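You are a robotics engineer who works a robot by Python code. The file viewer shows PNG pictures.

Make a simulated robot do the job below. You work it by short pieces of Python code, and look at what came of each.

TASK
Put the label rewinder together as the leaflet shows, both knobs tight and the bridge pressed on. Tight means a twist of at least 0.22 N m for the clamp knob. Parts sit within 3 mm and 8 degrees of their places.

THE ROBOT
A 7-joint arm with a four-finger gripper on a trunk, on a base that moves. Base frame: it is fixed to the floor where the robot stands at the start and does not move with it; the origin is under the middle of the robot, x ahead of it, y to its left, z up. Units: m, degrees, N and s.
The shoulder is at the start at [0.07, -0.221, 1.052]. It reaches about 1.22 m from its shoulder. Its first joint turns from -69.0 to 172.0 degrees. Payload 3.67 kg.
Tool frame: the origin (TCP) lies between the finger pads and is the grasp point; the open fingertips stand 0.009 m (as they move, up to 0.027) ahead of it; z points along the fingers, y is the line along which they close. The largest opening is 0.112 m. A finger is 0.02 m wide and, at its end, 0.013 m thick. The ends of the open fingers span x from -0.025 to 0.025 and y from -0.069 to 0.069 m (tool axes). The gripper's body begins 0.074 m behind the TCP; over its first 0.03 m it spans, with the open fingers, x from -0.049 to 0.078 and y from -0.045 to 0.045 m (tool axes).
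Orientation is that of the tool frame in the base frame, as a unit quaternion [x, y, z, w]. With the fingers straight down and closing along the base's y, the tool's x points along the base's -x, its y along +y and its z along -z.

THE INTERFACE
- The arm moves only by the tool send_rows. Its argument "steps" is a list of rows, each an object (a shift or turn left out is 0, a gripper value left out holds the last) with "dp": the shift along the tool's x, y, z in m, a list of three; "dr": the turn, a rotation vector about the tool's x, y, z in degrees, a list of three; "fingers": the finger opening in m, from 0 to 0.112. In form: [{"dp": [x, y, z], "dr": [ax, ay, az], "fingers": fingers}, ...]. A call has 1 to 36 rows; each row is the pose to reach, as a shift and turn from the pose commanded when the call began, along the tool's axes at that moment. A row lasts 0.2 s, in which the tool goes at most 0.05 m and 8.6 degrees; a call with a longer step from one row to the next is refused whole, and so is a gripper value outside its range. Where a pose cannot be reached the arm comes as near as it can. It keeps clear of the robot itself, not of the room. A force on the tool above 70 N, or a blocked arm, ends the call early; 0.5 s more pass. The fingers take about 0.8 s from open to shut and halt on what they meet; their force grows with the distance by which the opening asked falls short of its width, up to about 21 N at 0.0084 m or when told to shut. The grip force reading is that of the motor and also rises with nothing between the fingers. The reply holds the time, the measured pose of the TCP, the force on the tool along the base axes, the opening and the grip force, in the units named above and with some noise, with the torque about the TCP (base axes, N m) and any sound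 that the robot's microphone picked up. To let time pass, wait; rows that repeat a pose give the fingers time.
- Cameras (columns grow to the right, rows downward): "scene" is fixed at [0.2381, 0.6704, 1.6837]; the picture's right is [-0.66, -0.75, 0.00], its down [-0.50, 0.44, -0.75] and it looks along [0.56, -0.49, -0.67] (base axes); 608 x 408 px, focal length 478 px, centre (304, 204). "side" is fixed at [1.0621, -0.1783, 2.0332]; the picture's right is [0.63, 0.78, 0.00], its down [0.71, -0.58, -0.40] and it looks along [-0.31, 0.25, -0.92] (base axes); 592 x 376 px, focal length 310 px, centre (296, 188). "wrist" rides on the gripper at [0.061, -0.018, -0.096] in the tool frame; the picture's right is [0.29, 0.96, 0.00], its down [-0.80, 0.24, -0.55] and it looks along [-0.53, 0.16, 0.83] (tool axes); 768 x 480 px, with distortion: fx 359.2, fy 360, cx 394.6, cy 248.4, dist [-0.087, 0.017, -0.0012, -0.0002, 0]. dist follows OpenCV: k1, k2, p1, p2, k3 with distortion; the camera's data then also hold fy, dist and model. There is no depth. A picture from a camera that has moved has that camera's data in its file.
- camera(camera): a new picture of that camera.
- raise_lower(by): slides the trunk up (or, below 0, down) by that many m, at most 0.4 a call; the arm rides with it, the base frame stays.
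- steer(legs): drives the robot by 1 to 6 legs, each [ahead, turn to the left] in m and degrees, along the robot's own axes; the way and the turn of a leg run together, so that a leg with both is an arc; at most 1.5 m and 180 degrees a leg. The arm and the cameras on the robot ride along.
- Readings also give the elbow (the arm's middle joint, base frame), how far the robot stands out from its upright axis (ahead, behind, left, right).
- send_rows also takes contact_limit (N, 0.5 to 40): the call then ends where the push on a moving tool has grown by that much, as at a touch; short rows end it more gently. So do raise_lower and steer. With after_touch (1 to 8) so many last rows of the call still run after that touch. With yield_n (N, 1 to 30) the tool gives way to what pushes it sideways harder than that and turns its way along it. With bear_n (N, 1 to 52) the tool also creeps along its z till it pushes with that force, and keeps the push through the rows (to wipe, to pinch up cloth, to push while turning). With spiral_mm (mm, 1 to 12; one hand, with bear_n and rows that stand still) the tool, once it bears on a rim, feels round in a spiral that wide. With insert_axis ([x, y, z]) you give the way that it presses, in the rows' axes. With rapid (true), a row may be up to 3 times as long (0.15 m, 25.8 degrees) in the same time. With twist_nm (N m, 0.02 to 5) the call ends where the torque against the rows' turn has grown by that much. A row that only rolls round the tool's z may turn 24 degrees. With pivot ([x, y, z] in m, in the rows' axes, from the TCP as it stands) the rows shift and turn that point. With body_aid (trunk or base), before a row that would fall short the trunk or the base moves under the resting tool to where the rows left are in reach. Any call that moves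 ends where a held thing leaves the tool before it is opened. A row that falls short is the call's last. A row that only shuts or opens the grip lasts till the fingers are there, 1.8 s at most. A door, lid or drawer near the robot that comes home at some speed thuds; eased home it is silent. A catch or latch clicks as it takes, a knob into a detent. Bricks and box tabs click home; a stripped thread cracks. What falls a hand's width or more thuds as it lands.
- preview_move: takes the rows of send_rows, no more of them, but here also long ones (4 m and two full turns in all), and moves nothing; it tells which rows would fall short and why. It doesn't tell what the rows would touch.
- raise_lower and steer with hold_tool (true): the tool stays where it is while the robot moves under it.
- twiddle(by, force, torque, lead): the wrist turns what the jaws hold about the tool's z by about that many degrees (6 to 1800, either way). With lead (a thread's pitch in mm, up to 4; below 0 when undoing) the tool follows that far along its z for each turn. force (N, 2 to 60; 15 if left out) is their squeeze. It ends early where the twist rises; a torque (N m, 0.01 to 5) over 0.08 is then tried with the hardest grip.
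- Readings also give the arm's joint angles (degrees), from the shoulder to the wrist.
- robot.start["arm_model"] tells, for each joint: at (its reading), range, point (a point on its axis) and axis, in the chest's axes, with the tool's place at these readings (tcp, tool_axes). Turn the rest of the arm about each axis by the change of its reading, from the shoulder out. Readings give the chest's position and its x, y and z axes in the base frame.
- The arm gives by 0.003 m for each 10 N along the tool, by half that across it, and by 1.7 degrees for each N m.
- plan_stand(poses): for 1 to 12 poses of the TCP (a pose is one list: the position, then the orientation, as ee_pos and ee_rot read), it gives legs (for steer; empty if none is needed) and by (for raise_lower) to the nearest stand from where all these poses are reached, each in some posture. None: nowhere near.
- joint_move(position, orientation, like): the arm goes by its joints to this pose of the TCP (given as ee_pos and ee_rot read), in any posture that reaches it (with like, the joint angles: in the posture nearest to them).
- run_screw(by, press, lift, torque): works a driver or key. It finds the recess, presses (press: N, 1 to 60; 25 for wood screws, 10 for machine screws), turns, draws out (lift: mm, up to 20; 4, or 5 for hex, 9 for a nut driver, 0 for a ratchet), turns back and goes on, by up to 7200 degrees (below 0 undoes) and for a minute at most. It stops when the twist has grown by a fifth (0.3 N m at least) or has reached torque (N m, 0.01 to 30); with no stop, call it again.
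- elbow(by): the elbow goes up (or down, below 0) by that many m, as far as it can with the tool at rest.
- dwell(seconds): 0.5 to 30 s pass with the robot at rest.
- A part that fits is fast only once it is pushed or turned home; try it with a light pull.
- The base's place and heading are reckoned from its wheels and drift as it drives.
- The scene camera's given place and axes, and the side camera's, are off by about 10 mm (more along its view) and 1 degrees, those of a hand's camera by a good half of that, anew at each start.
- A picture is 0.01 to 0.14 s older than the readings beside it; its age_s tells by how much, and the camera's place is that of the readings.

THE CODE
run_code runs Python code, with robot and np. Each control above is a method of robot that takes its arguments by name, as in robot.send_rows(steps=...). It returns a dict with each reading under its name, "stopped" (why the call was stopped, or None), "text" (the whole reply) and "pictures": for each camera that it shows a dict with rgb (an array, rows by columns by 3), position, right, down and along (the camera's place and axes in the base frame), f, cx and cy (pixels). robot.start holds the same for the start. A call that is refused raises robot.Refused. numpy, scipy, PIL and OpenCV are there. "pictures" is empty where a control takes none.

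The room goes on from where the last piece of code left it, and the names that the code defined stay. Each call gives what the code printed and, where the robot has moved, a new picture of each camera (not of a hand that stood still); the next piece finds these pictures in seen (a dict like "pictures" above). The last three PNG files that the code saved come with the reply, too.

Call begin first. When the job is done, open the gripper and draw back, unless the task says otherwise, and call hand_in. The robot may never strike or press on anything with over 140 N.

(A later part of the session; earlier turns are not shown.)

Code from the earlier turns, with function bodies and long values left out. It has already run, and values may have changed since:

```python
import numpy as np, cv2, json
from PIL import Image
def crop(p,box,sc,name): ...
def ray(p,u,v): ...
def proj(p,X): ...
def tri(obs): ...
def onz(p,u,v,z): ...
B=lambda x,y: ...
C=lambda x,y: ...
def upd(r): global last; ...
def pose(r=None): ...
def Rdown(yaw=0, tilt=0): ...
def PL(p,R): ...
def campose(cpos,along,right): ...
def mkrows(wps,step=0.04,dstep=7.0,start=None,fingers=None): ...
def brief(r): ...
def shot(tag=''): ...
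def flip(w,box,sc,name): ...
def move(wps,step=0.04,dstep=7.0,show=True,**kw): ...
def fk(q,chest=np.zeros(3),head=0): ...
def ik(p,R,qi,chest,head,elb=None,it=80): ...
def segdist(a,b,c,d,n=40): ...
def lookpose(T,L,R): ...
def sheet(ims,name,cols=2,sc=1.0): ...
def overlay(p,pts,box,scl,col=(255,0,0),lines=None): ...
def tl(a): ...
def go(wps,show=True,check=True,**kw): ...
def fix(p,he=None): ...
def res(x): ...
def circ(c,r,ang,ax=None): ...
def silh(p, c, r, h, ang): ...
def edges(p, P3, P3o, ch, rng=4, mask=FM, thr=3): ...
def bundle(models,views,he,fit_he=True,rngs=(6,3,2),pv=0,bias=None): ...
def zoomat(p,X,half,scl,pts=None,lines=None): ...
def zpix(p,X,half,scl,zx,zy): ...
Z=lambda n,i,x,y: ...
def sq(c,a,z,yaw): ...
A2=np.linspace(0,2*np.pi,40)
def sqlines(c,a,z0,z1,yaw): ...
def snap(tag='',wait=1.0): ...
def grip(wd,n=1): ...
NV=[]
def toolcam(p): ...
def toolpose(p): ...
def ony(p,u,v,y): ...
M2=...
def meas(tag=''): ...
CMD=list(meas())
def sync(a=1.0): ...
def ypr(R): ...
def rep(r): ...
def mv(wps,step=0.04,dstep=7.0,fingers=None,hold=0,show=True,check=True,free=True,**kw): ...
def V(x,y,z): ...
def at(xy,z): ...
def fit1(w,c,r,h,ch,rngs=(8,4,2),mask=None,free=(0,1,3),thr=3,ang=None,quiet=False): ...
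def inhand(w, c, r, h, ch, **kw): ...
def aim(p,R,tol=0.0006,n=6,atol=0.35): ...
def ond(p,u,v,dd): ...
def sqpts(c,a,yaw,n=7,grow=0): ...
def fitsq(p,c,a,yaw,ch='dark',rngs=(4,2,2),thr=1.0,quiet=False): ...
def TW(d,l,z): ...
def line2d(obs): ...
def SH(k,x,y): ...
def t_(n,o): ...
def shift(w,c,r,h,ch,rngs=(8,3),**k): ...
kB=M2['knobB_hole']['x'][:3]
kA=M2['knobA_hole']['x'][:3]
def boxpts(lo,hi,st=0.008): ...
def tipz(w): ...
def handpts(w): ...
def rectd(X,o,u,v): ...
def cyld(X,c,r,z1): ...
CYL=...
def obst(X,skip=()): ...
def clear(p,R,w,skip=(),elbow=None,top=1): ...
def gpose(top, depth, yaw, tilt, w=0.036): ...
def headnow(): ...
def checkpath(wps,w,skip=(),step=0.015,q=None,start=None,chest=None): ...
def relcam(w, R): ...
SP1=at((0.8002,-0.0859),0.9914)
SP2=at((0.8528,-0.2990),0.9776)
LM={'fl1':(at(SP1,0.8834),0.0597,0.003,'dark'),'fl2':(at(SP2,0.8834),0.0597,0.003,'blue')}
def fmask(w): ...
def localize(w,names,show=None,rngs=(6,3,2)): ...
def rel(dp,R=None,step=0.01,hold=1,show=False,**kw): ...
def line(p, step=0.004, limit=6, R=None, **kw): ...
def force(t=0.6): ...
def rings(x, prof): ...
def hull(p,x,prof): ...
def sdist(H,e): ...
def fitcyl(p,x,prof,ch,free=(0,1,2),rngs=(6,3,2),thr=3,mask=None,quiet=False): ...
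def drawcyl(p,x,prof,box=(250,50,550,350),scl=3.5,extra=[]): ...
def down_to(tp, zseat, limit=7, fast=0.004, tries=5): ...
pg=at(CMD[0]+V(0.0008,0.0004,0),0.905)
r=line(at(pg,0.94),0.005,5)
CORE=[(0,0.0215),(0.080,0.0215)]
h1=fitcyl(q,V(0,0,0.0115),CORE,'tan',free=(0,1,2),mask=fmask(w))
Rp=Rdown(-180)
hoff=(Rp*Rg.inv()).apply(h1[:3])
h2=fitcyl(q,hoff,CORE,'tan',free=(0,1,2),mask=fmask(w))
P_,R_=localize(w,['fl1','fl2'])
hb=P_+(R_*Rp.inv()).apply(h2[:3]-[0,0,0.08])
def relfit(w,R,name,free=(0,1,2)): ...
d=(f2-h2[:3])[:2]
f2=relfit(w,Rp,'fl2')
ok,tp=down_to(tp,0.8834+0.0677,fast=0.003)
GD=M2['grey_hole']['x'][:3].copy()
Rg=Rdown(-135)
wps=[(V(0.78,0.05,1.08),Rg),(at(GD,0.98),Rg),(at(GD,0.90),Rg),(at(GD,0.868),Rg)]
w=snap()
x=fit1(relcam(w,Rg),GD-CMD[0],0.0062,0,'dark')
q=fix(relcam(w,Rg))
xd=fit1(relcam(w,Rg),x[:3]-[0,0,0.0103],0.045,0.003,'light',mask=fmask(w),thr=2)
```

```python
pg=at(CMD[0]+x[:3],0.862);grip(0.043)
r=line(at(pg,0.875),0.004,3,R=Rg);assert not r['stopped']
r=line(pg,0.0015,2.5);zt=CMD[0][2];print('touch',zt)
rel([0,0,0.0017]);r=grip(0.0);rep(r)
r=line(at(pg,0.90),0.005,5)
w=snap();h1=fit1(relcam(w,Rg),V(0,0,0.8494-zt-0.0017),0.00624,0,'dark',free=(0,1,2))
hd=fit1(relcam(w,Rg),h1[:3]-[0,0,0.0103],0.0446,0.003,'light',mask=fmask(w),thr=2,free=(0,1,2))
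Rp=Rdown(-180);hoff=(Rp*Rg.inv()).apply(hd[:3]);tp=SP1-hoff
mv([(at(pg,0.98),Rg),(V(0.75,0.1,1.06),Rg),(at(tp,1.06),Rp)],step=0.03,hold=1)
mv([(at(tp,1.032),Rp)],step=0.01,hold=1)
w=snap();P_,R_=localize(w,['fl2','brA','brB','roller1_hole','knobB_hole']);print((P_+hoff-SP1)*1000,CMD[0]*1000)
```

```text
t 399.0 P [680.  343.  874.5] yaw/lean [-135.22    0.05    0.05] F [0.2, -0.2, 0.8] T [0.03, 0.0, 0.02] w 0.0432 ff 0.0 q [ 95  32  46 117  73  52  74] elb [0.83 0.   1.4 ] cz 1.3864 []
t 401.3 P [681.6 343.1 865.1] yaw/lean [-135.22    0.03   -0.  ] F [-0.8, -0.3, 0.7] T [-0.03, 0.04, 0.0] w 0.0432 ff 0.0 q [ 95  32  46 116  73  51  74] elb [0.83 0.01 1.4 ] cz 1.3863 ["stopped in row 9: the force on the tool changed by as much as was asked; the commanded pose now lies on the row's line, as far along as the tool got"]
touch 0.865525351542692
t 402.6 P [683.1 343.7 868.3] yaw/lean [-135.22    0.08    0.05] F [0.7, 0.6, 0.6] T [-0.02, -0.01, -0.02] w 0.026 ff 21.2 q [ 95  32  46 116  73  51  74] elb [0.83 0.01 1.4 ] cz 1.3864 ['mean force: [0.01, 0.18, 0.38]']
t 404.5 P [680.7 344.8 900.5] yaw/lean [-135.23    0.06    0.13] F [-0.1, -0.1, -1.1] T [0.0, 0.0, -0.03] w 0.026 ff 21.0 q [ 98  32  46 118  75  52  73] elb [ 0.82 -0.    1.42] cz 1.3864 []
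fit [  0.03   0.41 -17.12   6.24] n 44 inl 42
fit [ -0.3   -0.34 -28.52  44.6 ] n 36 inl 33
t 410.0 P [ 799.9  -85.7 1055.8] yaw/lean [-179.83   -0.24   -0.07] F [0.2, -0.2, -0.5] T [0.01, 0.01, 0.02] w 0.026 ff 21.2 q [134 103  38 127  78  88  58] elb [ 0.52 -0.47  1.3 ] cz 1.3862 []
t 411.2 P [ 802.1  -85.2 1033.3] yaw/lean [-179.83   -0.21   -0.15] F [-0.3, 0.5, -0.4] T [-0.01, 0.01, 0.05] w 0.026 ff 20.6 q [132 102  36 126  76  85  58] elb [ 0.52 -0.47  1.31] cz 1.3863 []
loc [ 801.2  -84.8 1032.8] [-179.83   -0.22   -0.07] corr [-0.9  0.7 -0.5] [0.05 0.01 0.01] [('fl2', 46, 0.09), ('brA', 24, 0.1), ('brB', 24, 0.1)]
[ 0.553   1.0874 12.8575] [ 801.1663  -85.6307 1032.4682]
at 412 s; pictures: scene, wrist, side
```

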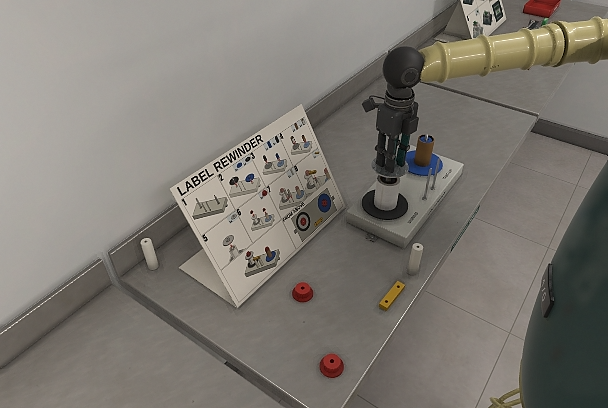

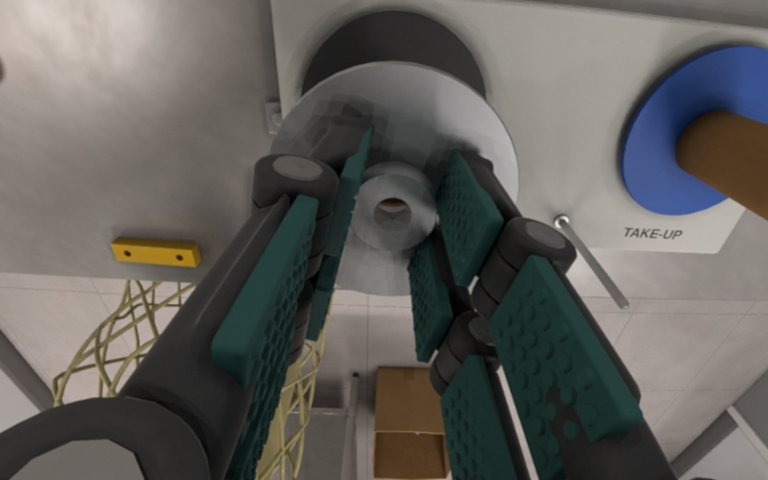

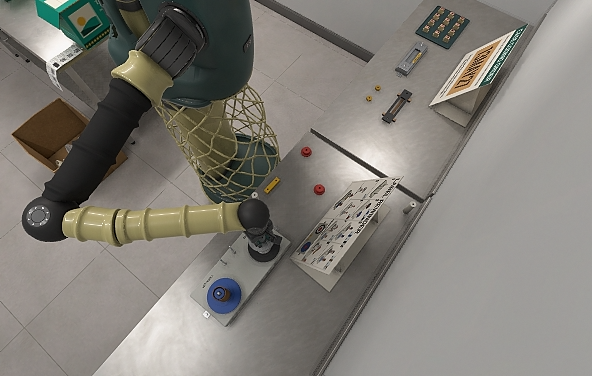

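```python
CMD[0][:2]=0.3*CMD[0][:2]+0.7*P_[:2]
ok,tp=down_to(tp,0.995,fast=0.003,limit=6);print(ok,CMD[0])
if ok:
    grip(0.05,2);mv((at(tp,1.07),Rp),step=0.03,hold=1)
    w=snap();xd=fit1(w,at(SP1,0.967),0.0446,0.003,'light',mask=fmask(w),thr=2,free=(0,1,2))
    Image.fromarray(overlay(fix(w),None,(230,0,560,300),3.5,lines=[circ(xd[:3],xd[3],A2)])).save('a.png')
```

```text
t 414.5 P [ 801.4  -86.5 1005. ] yaw/lean [-179.89   -0.31    0.09] F [-2.9, 0.7, 1.7] T [0.05, 0.08, -0.01] w 0.026 ff 20.6 q [132 101  33 125  75  81  58] elb [ 0.52 -0.47  1.31] cz 1.3864 []
mean F [-2.81, 1.67, 2.65] T [0.06, 0.11, 0.0]
t 417.0 P [801.1 -85.8 995.5] yaw/lean [-179.88   -0.28    0.1 ] F [-1.1, 0.3, 1.2] T [-0.01, -0.03, 0.01] w 0.026 ff 20.4 q [131 101  32 125  74  80  59] elb [ 0.53 -0.47  1.31] cz 1.3863 ["stopped in row 7: the force on the tool changed by as much as was asked; the commanded pose now lies on the row's line, as far along as the tool got"]
mean F [-2.6, 0.48, 1.55] T [-0.03, 0.02, 0.03]
True [ 0.8003 -0.0857  0.9952]
t 419.6 P [ 800.4  -85.4 1070.5] yaw/lean [-179.81   -0.02    0.24] F [0.1, 0.4, -0.4] T [0.0, 0.03, 0.02] w 0.0495 ff 0.1 q [133 103  40 127  79  90  58] elb [ 0.51 -0.48  1.3 ] cz 1.3868 []
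fit [801.38 -84.96 967.73  44.6 ] n 50 inl 50
at 421 s; pictures: scene, wrist, side, a.png
```

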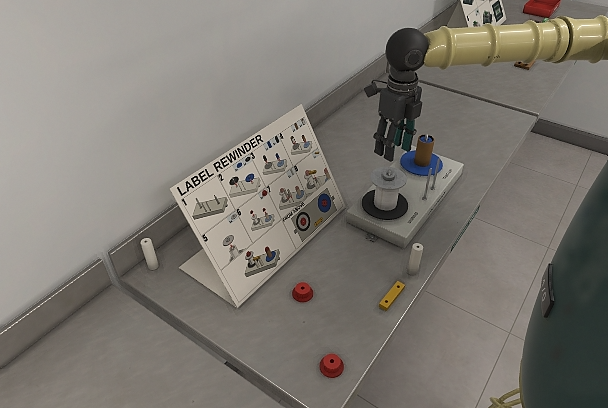

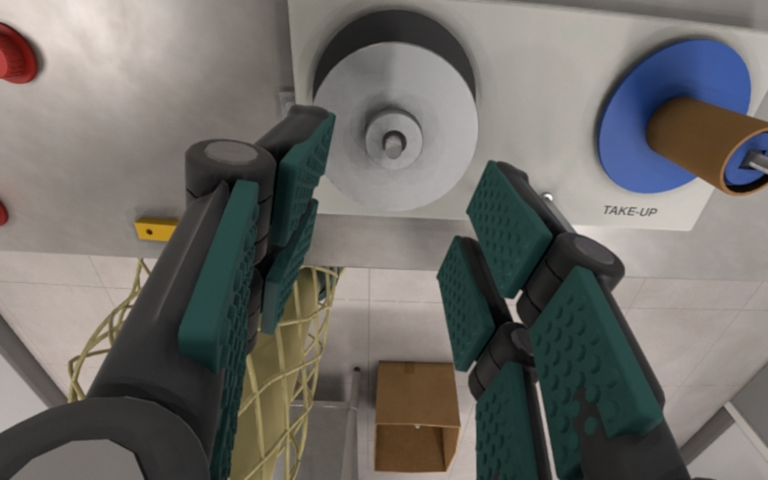

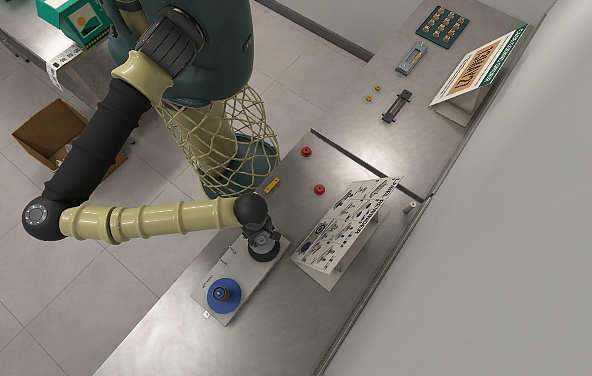

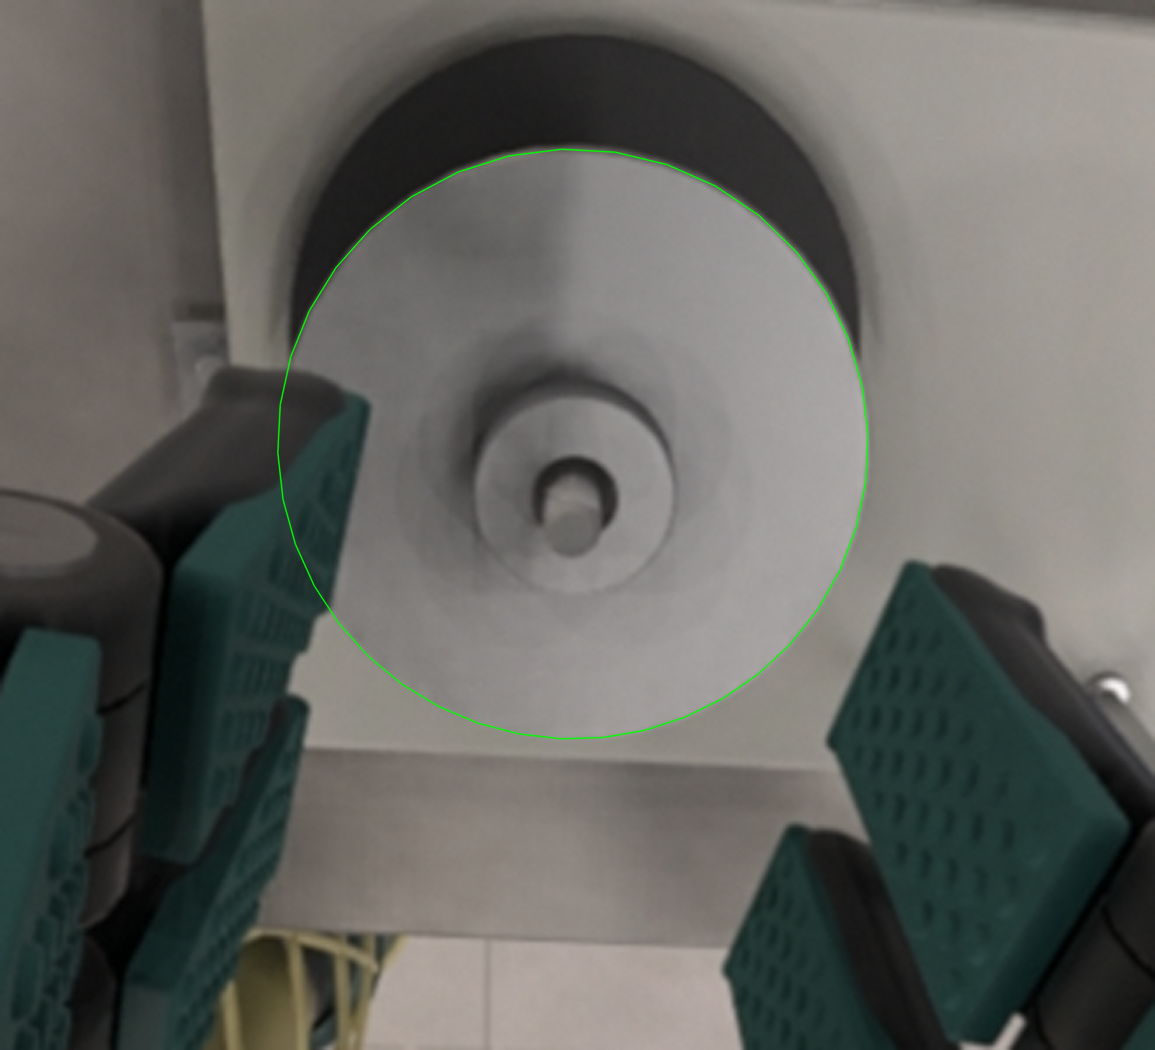

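```python
CYL['disc']=(SP1,0.045,0.968);LM.pop('grey_hole')
Rg=Rdown(-135)
mv([(V(0.76,0.1,1.06),Rg),(at(kB,0.96),Rg)],fingers=0.056);wa=snap()
mv((at(kB,0.905),Rg),step=0.02,hold=1)
w=snap();q=fix(relcam(w,Rg));x=fit1(relcam(w,Rg),kB-CMD[0],0.004,0,'dark');print((CMD[0]+x[:3]-kB)*1000)
xs=fit1(relcam(w,Rg),x[:3]-[0,0,0.017],0.024,0.004,'red',mask=fmask(w))
KN=[(0,0.017),(0.016,0.017),(0.017,xs[3]),(0.021,xs[3])]
sheet([drawcyl(q,np.r_[x[:3],0,0],KN,(290,70,500,280),4.5,extra=[circ(x[:3],x[3],A2)]),overlay(q,None,(290,70,500,280),4.5),zoomat(fix(wa),kA,45,10.5),zoomat(fix(NV[0]),kB,45,10.5)],'a.png')
```

```text
t 423.5 P [746.8 239.6 959.2] yaw/lean [-135.27    0.09    0.  ] F [-0.5, 0.0, 0.5] T [0.03, -0.03, -0.01] w 0.0556 ff 0.1 q [108  47  41 123  80  54  59] elb [ 0.8  -0.14  1.48] cz 1.3855 []
t 425.7 P [745.4 240.2 904.9] yaw/lean [-135.24    0.03   -0.09] F [-0.5, -0.7, 0.8] T [0.02, -0.03, -0.01] w 0.0556 ff 0.0 q [102  45  41 120  75  51  61] elb [ 0.81 -0.12  1.44] cz 1.3871 []
fit [ -0.6    0.31 -48.23   4.21] n 72 inl 72
[-0.4296 -0.2521  0.    ]
fit [ -0.74   0.22 -65.23  23.64] n 64 inl 58
at 427 s; pictures: scene, wrist, side, a.png
```

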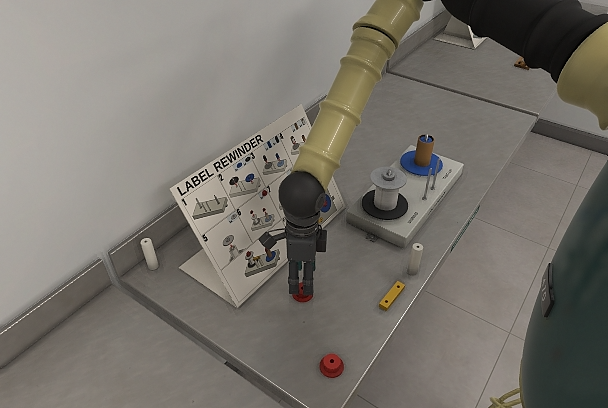

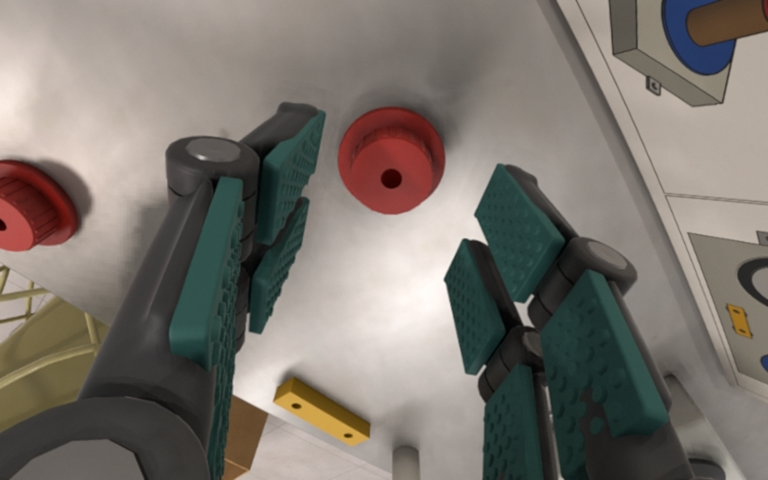

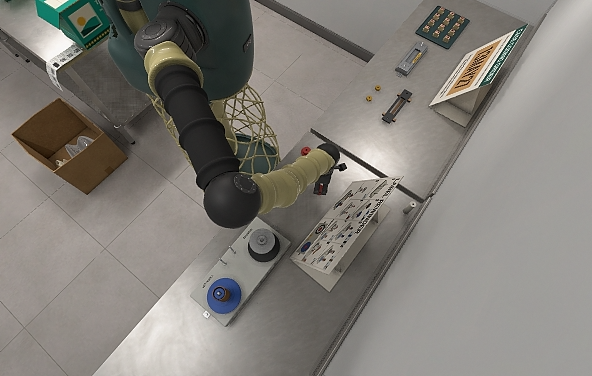

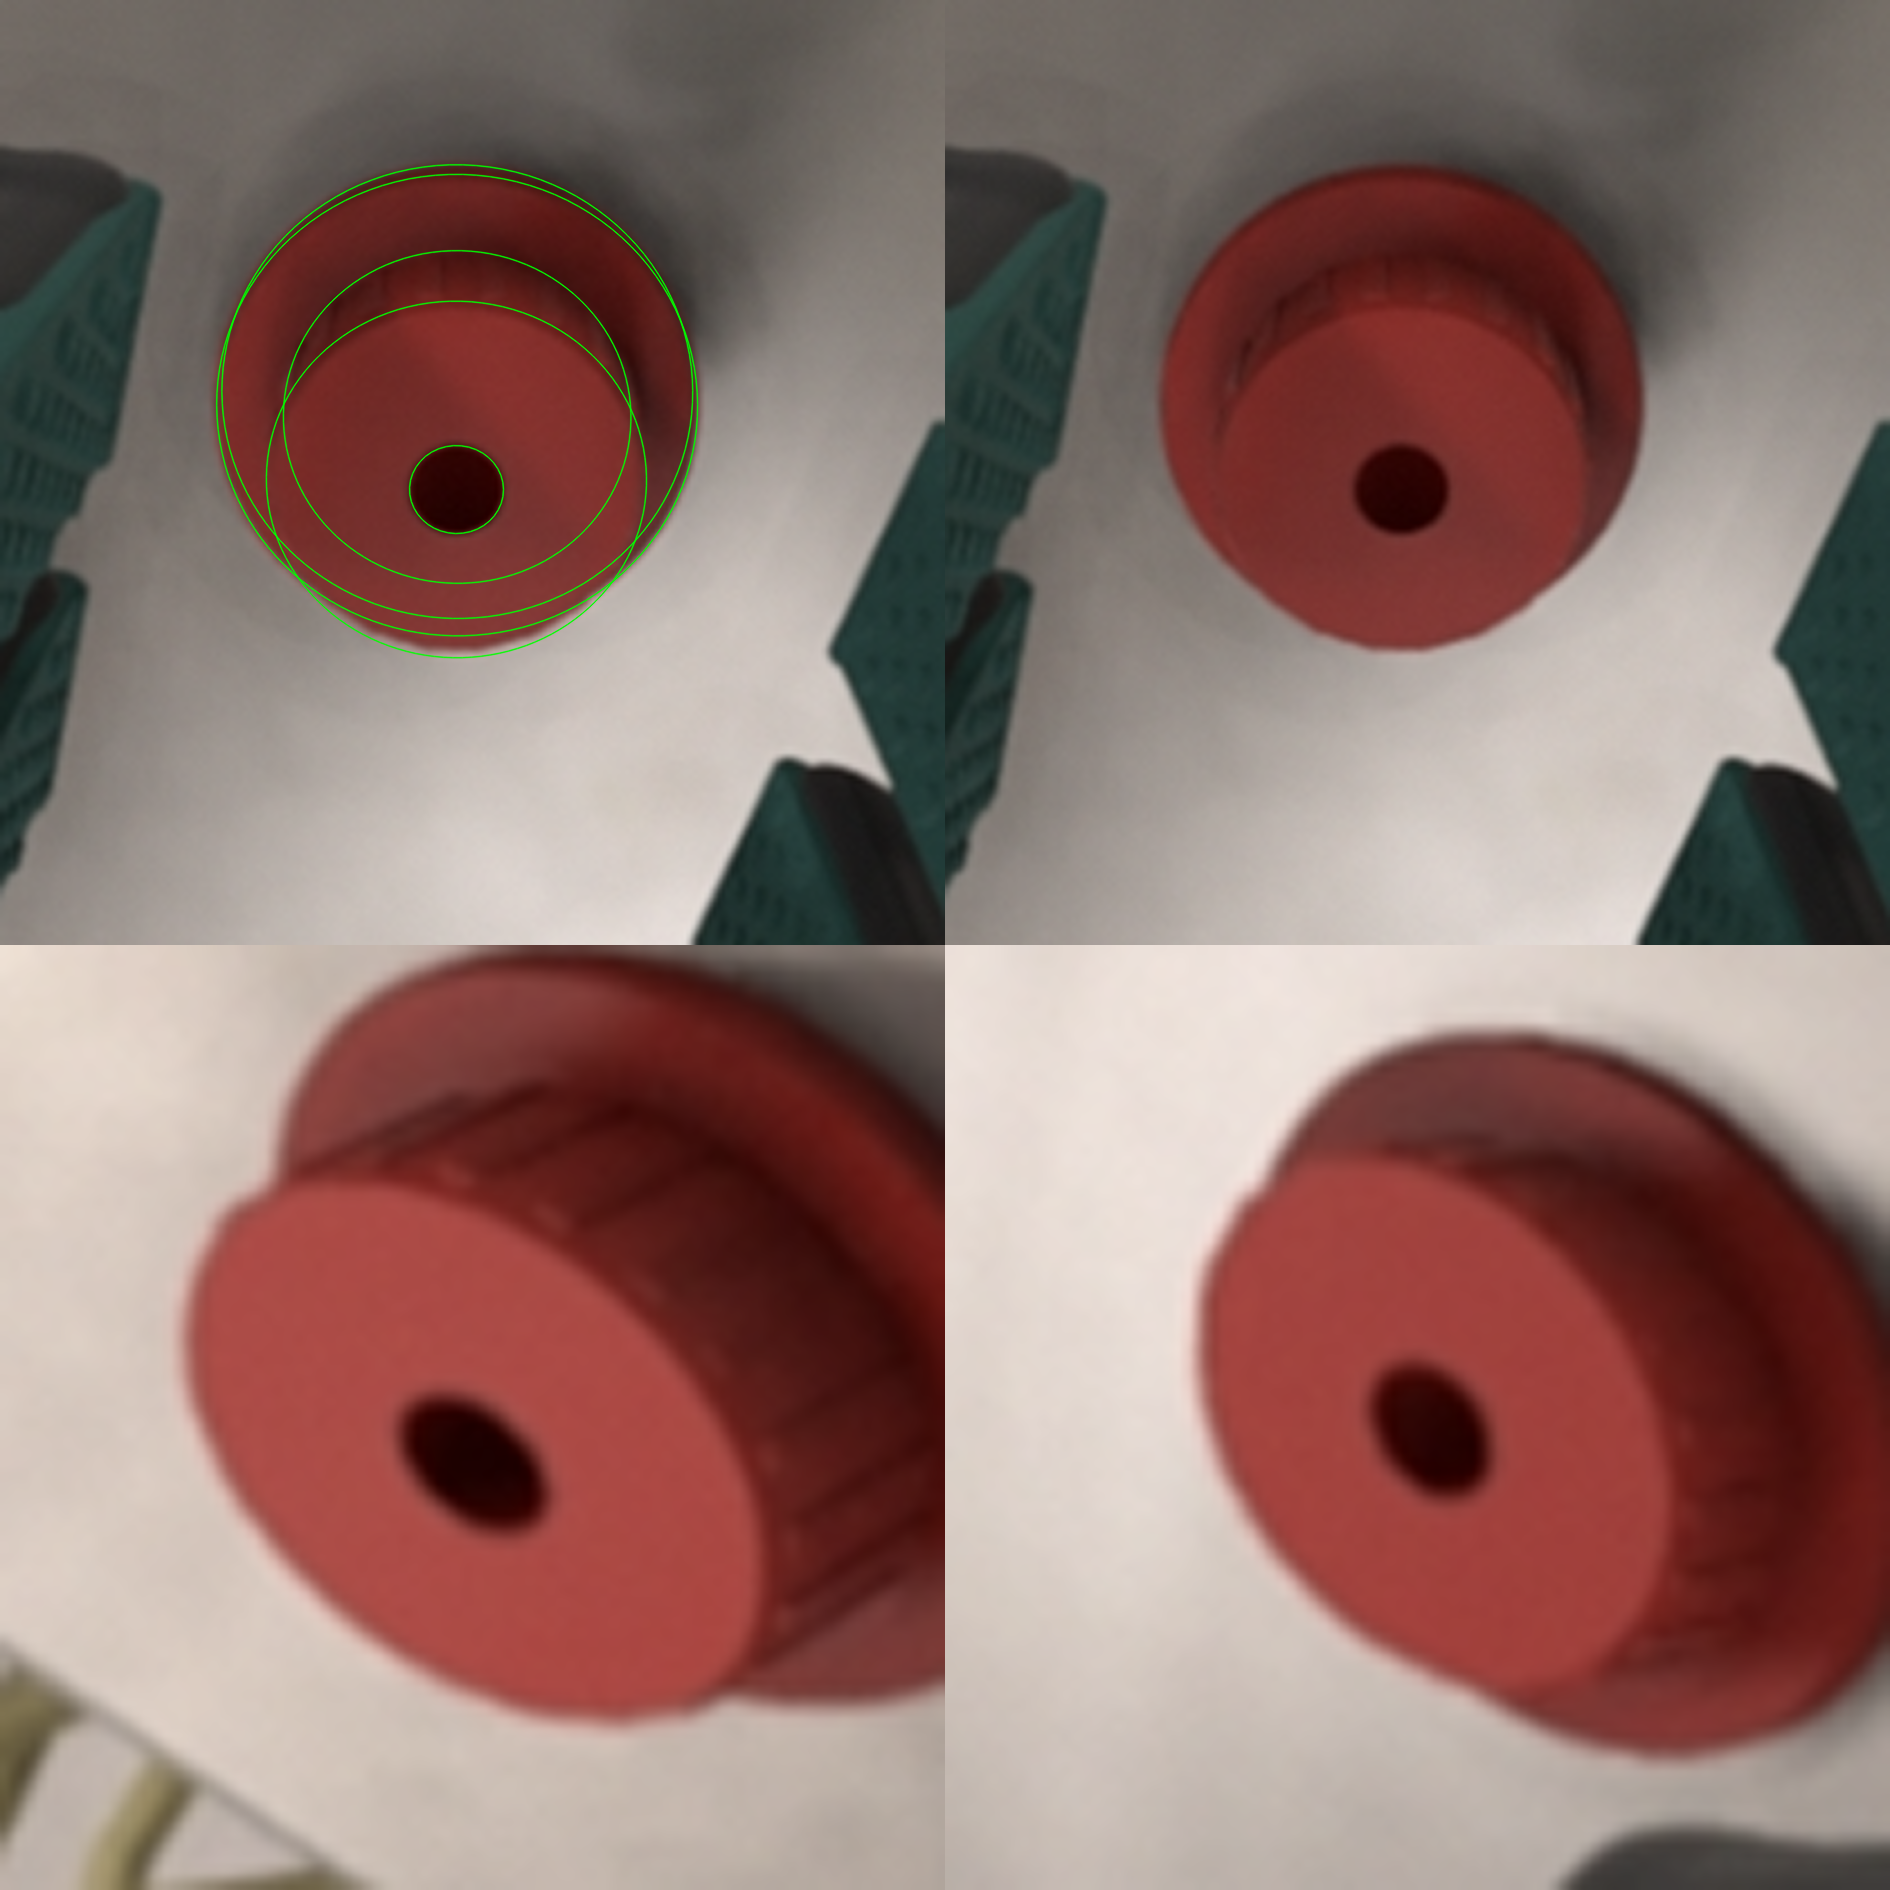

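```python
pg=at(CMD[0]+x[:3],0.8705);grip(0.047)
r=line(pg,0.003,3,R=Rg);assert not r['stopped']
r=upd(robot.send_rows(steps=[{'fingers':f} for f in(0.04,0.035,0.03,0.0)]));rep(r)
r=line(at(pg,0.90),0.005,5)
w=snap();h1=fit1(relcam(w,Rg),V(0,0,0.857-0.8705),0.0042,0,'dark',free=(0,1,2))
hs=fit1(relcam(w,Rg),h1[:3]-[0,0,0.017],0.02364,0.004,'red',mask=fmask(w),free=(0,1))
LM.pop('knobB_hole');del CYL['knobB']
Rp=Rdown(-10);hoff=(Rp*Rg.inv()).apply(h1[:3]);tp=SP1-hoff
mv([(at(pg,0.98),Rg),(V(0.76,0.1,1.06),Rdown(-80)),(at(tp,1.06),Rp)],step=0.03,hold=1)
mv([(at(tp,1.034),Rp)],step=0.01,hold=1)
LM['disc']=(at(SP1,0.9672),0.0446,0.0,'light')
w=snap();h2=fit1(relcam(w,Rp),hoff,0.0042,0,'dark',free=(0,1,2));f2=relfit(w,Rp,'disc');print('disc - knob axis',(f2-h2[:3])[:2]*1000,'z',0.9672-f2[2])
q=fix(relcam(w,Rp));Image.fromarray(overlay(q,None,(230,20,560,320),3.5,lines=[circ(f2,0.0446,A2),circ(h2[:3],0.0042,A2),circ(h2[:3]-[0,0,0.017],0.0236,A2)])).save('a.png')
```

```text
t 430.1 P [745.5 242.  870.7] yaw/lean [-134.8     0.01   -0.11] F [-0.3, 0.0, 0.1] T [-0.02, 0.0, -0.01] w 0.0464 ff 0.1 q [ 99  43  40 117  73  48  62] elb [ 0.82 -0.1   1.42] cz 1.3882 []
t 432.1 P [745.2 241.7 871. ] yaw/lean [-134.8    -0.07   -0.07] F [-0.6, 0.5, 0.3] T [0.0, 0.01, -0.05] w 0.032 ff 20.1 q [ 99  43  40 117  73  48  62] elb [ 0.82 -0.1   1.42] cz 1.3882 ['mean force: [0.11, -0.03, 0.4]']
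t 433.7 P [745.  243.2 901.2] yaw/lean [-134.86   -0.1     0.16] F [-0.4, -0.3, -0.2] T [-0.04, 0.03, 0.01] w 0.032 ff 20.2 q [102  44  40 119  75  50  61] elb [ 0.81 -0.11  1.44] cz 1.3882 []
fit [ -1.84  -0.59 -13.64   4.2 ] n 72 inl 72
fit [ -1.86  -0.7  -30.64  23.64] n 19 inl 18
t 439.6 P [ 802.3  -84.6 1059.7] yaw/lean [-9.92 -0.1  -0.19] F [1.1, -0.2, -0.3] T [-0.02, 0.0, 0.02] w 0.032 ff 20.2 q [ 138  104   35  127   77   90 -112] elb [ 0.52 -0.47  1.29] cz 1.3862 []
t 440.6 P [ 801.1  -83.2 1035. ] yaw/lean [-10.     0.1    0.27] F [0.6, 0.5, -0.4] T [0.0, 0.02, -0.01] w 0.032 ff 20.9 q [ 137  104   33  127   75   87 -112] elb [ 0.51 -0.47  1.29] cz 1.3862 []
fit [  1.15  -1.21 -12.81   4.2 ] n 72 inl 72
fit [  0.83  -1.97 -66.78  44.6 ] n 27 inl 25
disc - knob axis [-0.3248 -0.7608] z 1.0339759076783048
at 442 s; pictures: scene, wrist, side, a.png
```

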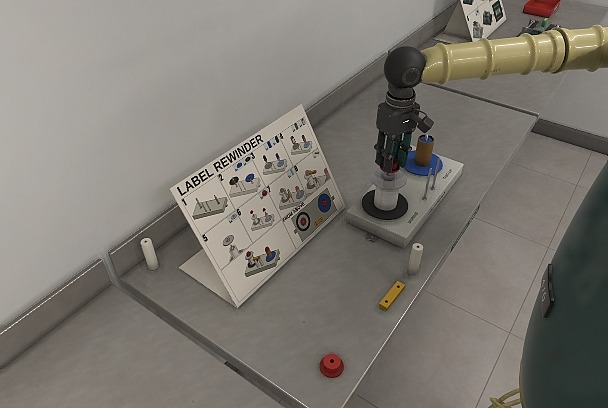

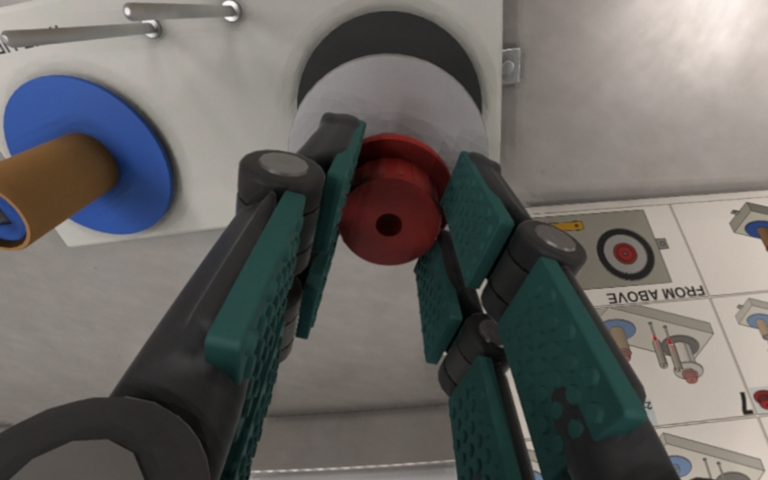

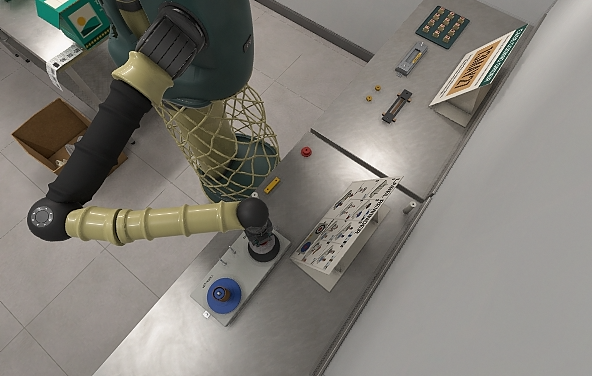

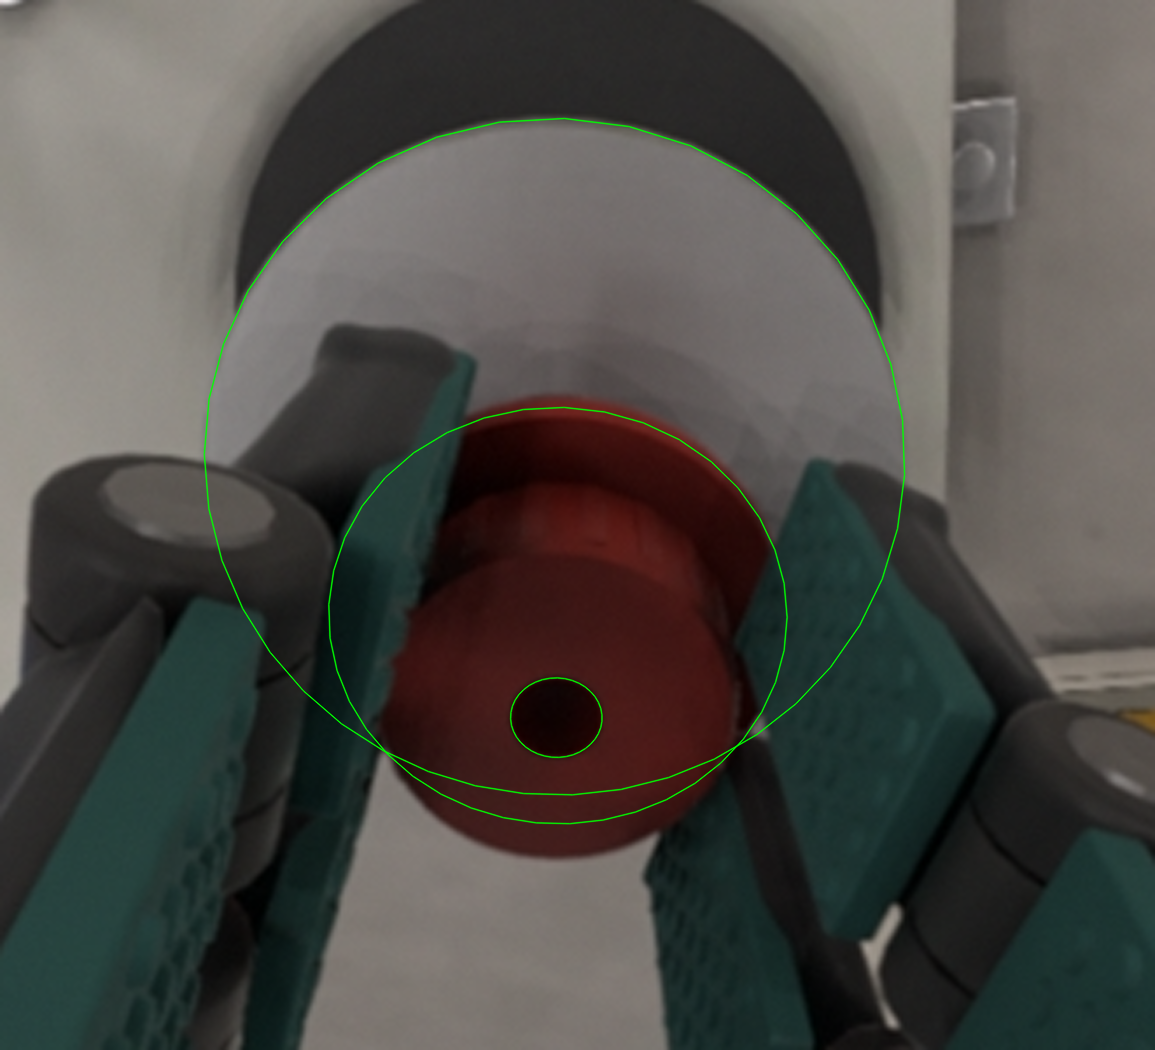

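```python
hoff=0.5*(hoff+h2[:3])
for i in range(2):
    CMD[0][:2]=SP1[:2]-f2[:2];tp=SP1-hoff
    mv([(at(tp,1.030-0.001*i),Rp)],hold=1,show=False,check=False,free=False)
    w=snap(wait=0.5);f2=relfit(w,Rp,'disc');d=(f2-hoff)[:2];print('disc - knob axis',d*1000)
    if np.linalg.norm(d)<0.0005:break
r=line(at(CMD[0],1.012),0.0012,4);F=force()
w=snap(wait=0.5);f2=relfit(w,Rp,'disc');h3=fit1(relcam(w,Rp),hoff,0.0042,0,'dark',free=(0,1,2));print('z by picture',0.9672-f2[2],'knob top',0.9672-f2[2]+h3[2],(f2-h3[:3])*1000)
```

```text
fit [  1.62  -0.82 -63.82  44.6 ] n 25 inl 24
disc - knob axis [0.2739 0.3678]
t 445.2 P [ 799.   -83.4 1018. ] yaw/lean [-9.96  0.13  0.08] F [-1.8, -2.9, -0.8] T [-0.1, 0.05, -0.02] w 0.032 ff 20.3 q [ 136  104   31  126   74   85 -112] elb [ 0.52 -0.47  1.29] cz 1.3861 ["stopped in row 10: the force on the tool changed by as much as was asked; the commanded pose now lies on the row's line, as far along as the tool got"]
mean F [-1.18, -3.13, -0.79] T [-0.01, 0.02, 0.0]
fit [  1.82  -1.44 -53.21  44.6 ] n 25 inl 23
fit [  1.38  -1.15 -13.42   4.2 ] n 72 inl 72
z by picture 1.020409551973425 knob top 1.0069849758056533 [  0.4399  -0.2906 -39.785 ]
at 446 s; pictures: scene, wrist, side
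```

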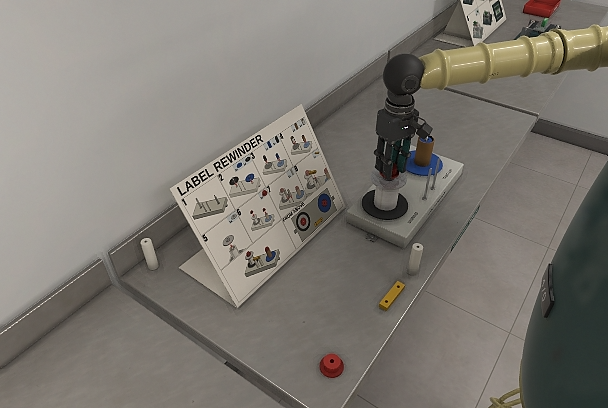

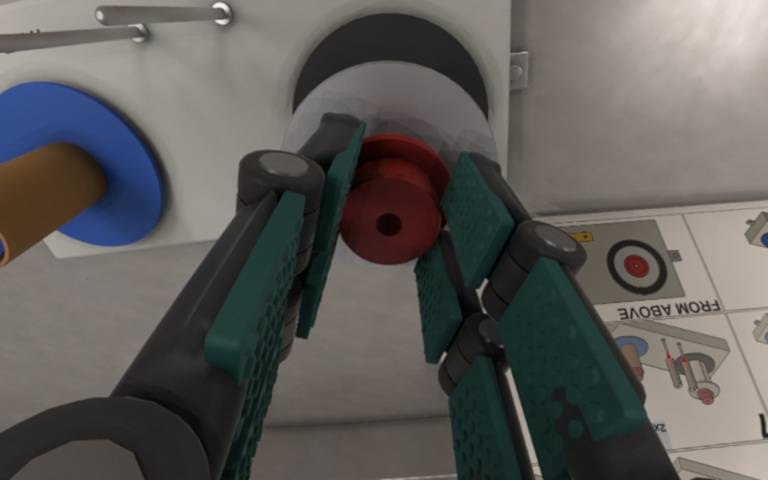

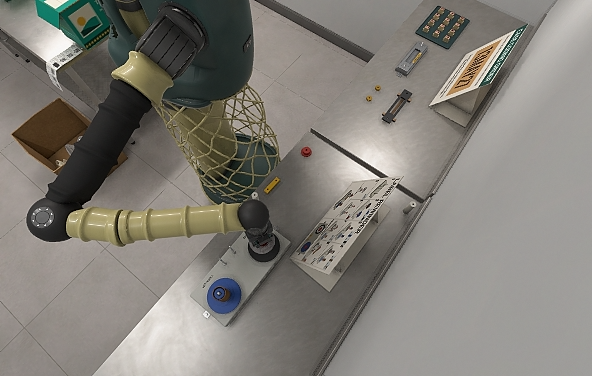

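```python
rel([-0.0003,-0.0007,0]);F=force()
r=line(at(CMD[0],1.008),0.001,5);F=force()
def knobz(R,lm='disc',n=1):
    w=snap(wait=0.5);f2=relfit(w,R,lm);h3=fit1(relcam(w,R),R.apply(KH),0.0042,0,'dark',free=(0,1,2),quiet=True)
    z0=LM[lm][0][2];print('TCP z by picture',round(z0-f2[2],4),'knob top',round(z0-f2[2]+h3[2],4),'in hand',np.round(R.inv().apply(h3[:3])*1000,1),'axis diff',np.round((f2-h3[:3])[:2]*1000,1));return w
KH=Rp.inv().apply(hoff);print(KH)
w=knobz(Rp)
```

```text
mean F [-0.8, -3.77, -0.5] T [0.07, -0.05, -0.04]
t 448.5 P [ 799.   -83.4 1018.1] yaw/lean [-9.96  0.16  0.16] F [1.4, -1.0, -0.7] T [0.02, -0.07, 0.0] w 0.032 ff 20.3 q [ 136  104   31  126   74   85 -112] elb [ 0.52 -0.47  1.29] cz 1.386 ["stopped in row 3: the force on the tool changed by as much as was asked; the commanded pose now lies on the row's line, as far along as the tool got"]
mean F [1.44, 0.18, -1.07] T [0.05, -0.02, -0.03]
[-0.0015 -0.0009  0.0132]
fit [  1.78  -1.49 -53.34  44.6 ] n 25 inl 24
TCP z by picture 1.0205 knob top 1.0072 in hand [-1.5 -0.9 13.4] axis diff [ 0.4 -0.4]
at 450 s; pictures: scene, wrist, side
```

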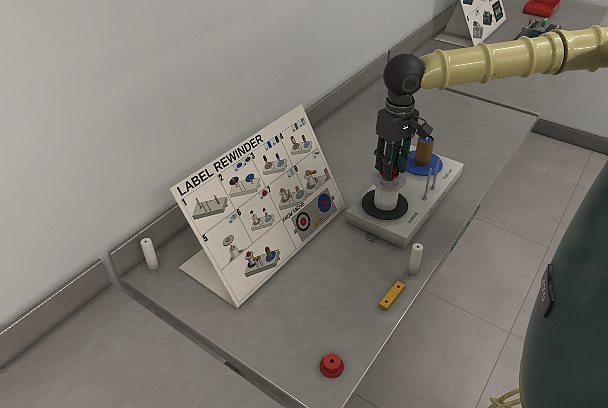

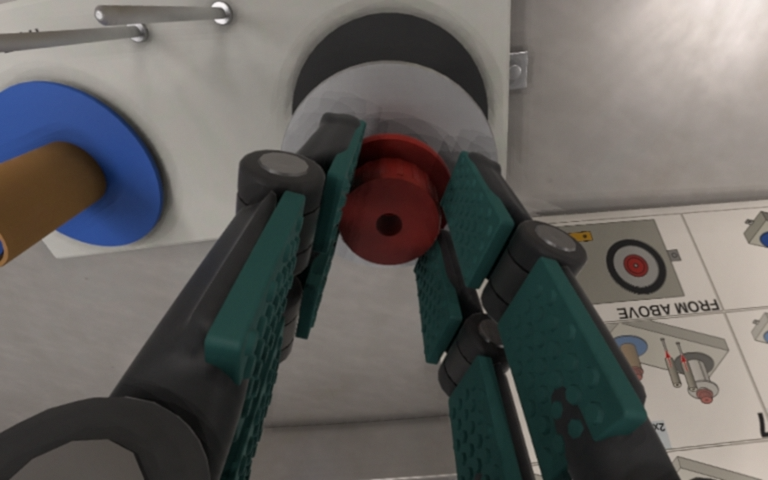

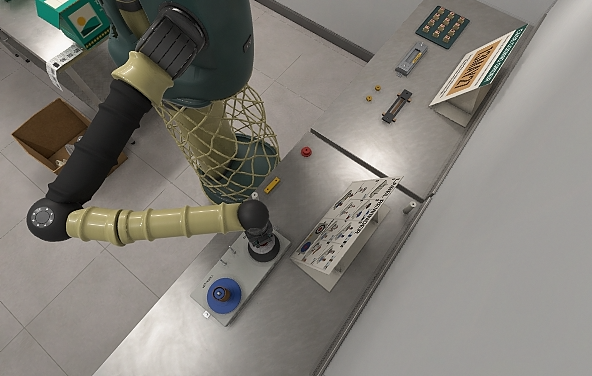

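```python
def turn(deg,bear=6,tw=0.15,st=8.0,piv=None):
    n=int(np.ceil(abs(deg)/st));rows=[{'dr':[0,0,deg*(i+1)/n]} for i in range(n)]
    kw=dict(twist_nm=tw,pivot=[float(KH[0]),float(KH[1]),0.0] if piv is None else piv)
    if bear:kw['bear_n']=bear
    r=upd(robot.send_rows(steps=rows,**kw));rep(r);sync();return r
r=turn(240);F=force()
w=knobz(CMD[1])
```

```text
t 456.1 P [ 799.4  -87.4 1015.8] yaw/lean [109.8    0.48   0.06] F [5.7, -1.4, 4.4] T [0.02, -0.03, 0.02] w 0.032 ff 20.5 q [150 112  24 126  69  95 125] elb [ 0.49 -0.46  1.21] cz 1.3861 []
mean F [4.48, -0.79, 5.4] T [-0.01, -0.05, 0.02]
fit [  1.     1.2  -51.44  44.6 ] n 25 inl 22
TCP z by picture 1.0186 knob top 1.0059 in hand [-1.1 -1.1 12.7] axis diff [ 0.2 -0.2]
at 457 s; pictures: scene, wrist, side
```

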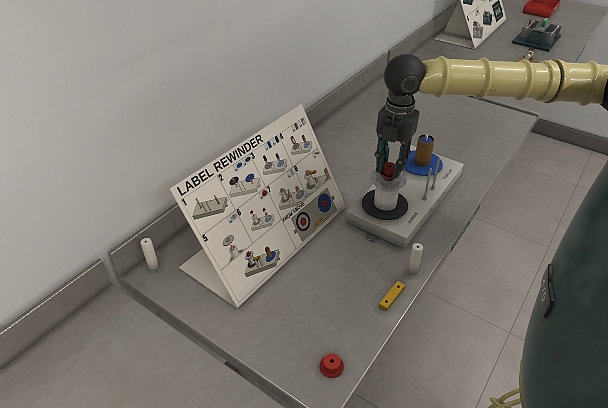

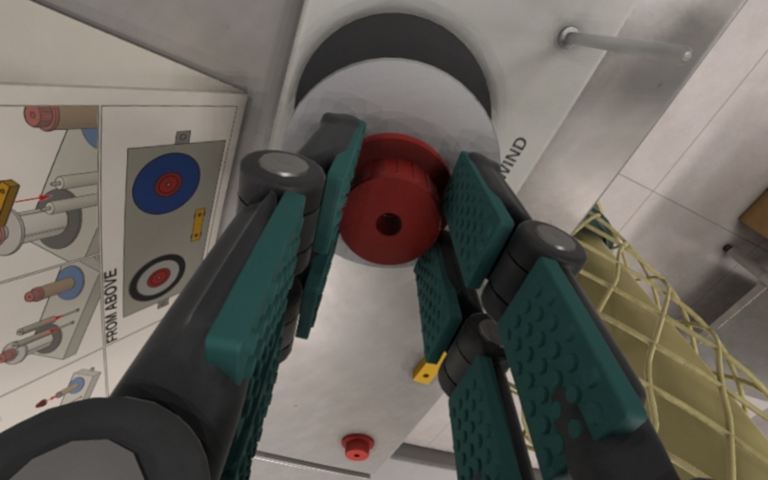

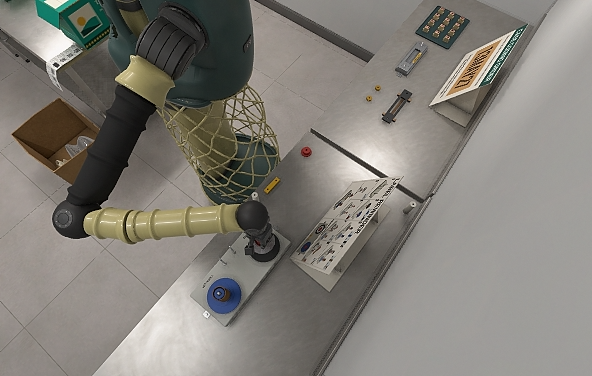

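```python
r=line(CMD[0]+V(0.0007,0,0.006),0.0007,9);F=force()
w=knobz(CMD[1])
```

```text
t 459.7 P [ 799.5  -87.4 1015.8] yaw/lean [109.82   0.38   0.13] F [3.0, 2.9, -1.6] T [0.03, -0.1, 0.02] w 0.032 ff 20.1 q [147 110  26 126  71  92 126] elb [ 0.5  -0.46  1.23] cz 1.3823 ["stopped in row 9: the force on the tool changed by as much as was asked; the commanded pose now lies on the row's line, as far along as the tool got"]
mean F [3.33, 2.18, -1.63] T [0.01, -0.05, -0.03]
fit [  1.05   1.14 -51.15  44.6 ] n 25 inl 22
TCP z by picture 1.0183 knob top 1.0054 in hand [-1.2 -1.1 12.9] axis diff [ 0.3 -0.3]
at 461 s; pictures: scene, wrist, side
```

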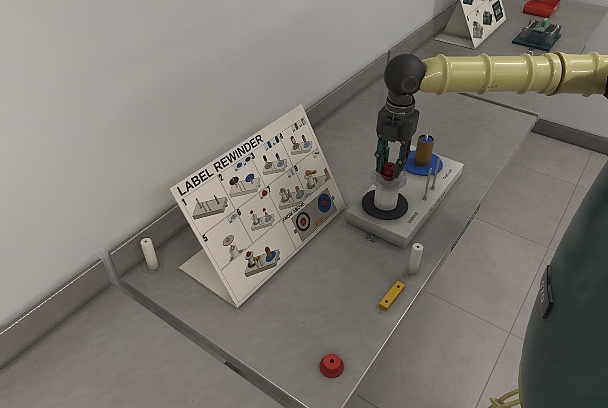

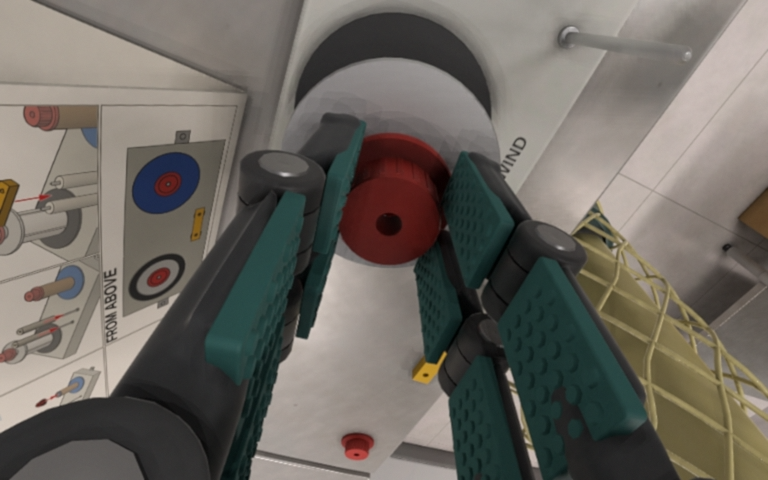

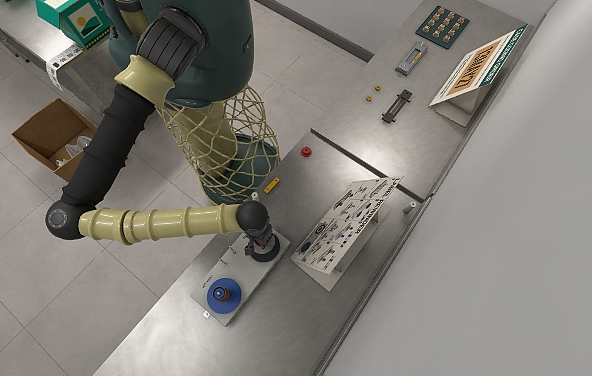

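```python
grip(0.046,2)
KH=V(0,0,0.0135)
Rp=Rdown(-130)
mv((at(SP1,CMD[0][2]+0.001),Rp),dstep=8,hold=1)
def knobpos(R,lm='disc'):
    w=snap(wait=0.5);rc=relcam(w,R)
    h3=fit1(rc,V(0,0,-0.0135),0.0042,0,'dark',free=(0,1,2),quiet=True,rngs=(10,5,2))
    f2=relfit(w,R,lm);z0=LM[lm][0][2]
    # height of the knob's top from the hole's place, given that it lies on the spindle's axis
    o,d=ray(fix(rc),*proj(fix(rc),h3[:3])[0]);t=((f2[:2]-o[:2])@d[:2])/(d[:2]@d[:2]);zk=(o+t*d)[2]
    print('hole rel',np.round(h3[:3]*1000,1),'ref rel',np.round(f2*1000,1),'TCP z',round(z0-f2[2],4),'knob top',round(z0-f2[2]+h3[2],4),'by axis',round(z0-f2[2]+zk,4));return h3[:3],f2,w
h,f2,w=knobpos(Rp)
rel([*(0.5*(h[:2]+f2[:2])),h[2]+0.0138]);h,f2,w=knobpos(Rp)
r=upd(robot.twiddle(by=720,force=15,torque=0.08,lead=1.25));rep(r);sync()
h,f2,w=knobpos(CMD[1])
```

```text
t 465.9 P [ 799.6  -87.4 1018.9] yaw/lean [-129.6    -0.43   -0.08] F [0.8, 0.1, 1.1] T [0.01, 0.02, 0.0] w 0.0459 ff 0.0 q [138 104  30 126  75  86   7] elb [ 0.52 -0.47  1.28] cz 1.3849 []
fit [  1.47   1.71 -50.04  44.6 ] n 37 inl 35
hole rel [  0.7   1.7 -14.4] ref rel [  1.5   1.7 -50. ] TCP z 1.0172 knob top 1.0028 by axis 1.0034
fit [  0.32   0.11 -49.55  44.6 ] n 39 inl 34
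hole rel [ -0.4   0.1 -13.8] ref rel [  0.3   0.1 -49.5] TCP z 1.0167 knob top 1.003 by axis 1.0034
t 514.0 P [ 799.8  -85.9 1017.2] yaw/lean [-129.59   -1.33    0.08] F [0.1, 0.6, 0.3] T [0.0, -0.03, 0.05] w 0.0449 ff 0.0 q [124  99  41 125  78  81   8] elb [ 0.53 -0.47  1.33] cz 1.3849 ['mean force: [0.02, 0.12, -0.29]', 'fingers rolled: 720.0', 'strokes: 6']
fit [  0.51   0.64 -49.51  44.6 ] n 36 inl 35
hole rel [  0.    0.7 -16.5] ref rel [  0.5   0.6 -49.5] TCP z 1.0167 knob top 1.0003 by axis 1.0005
at 515 s; pictures: scene, wrist, side
```

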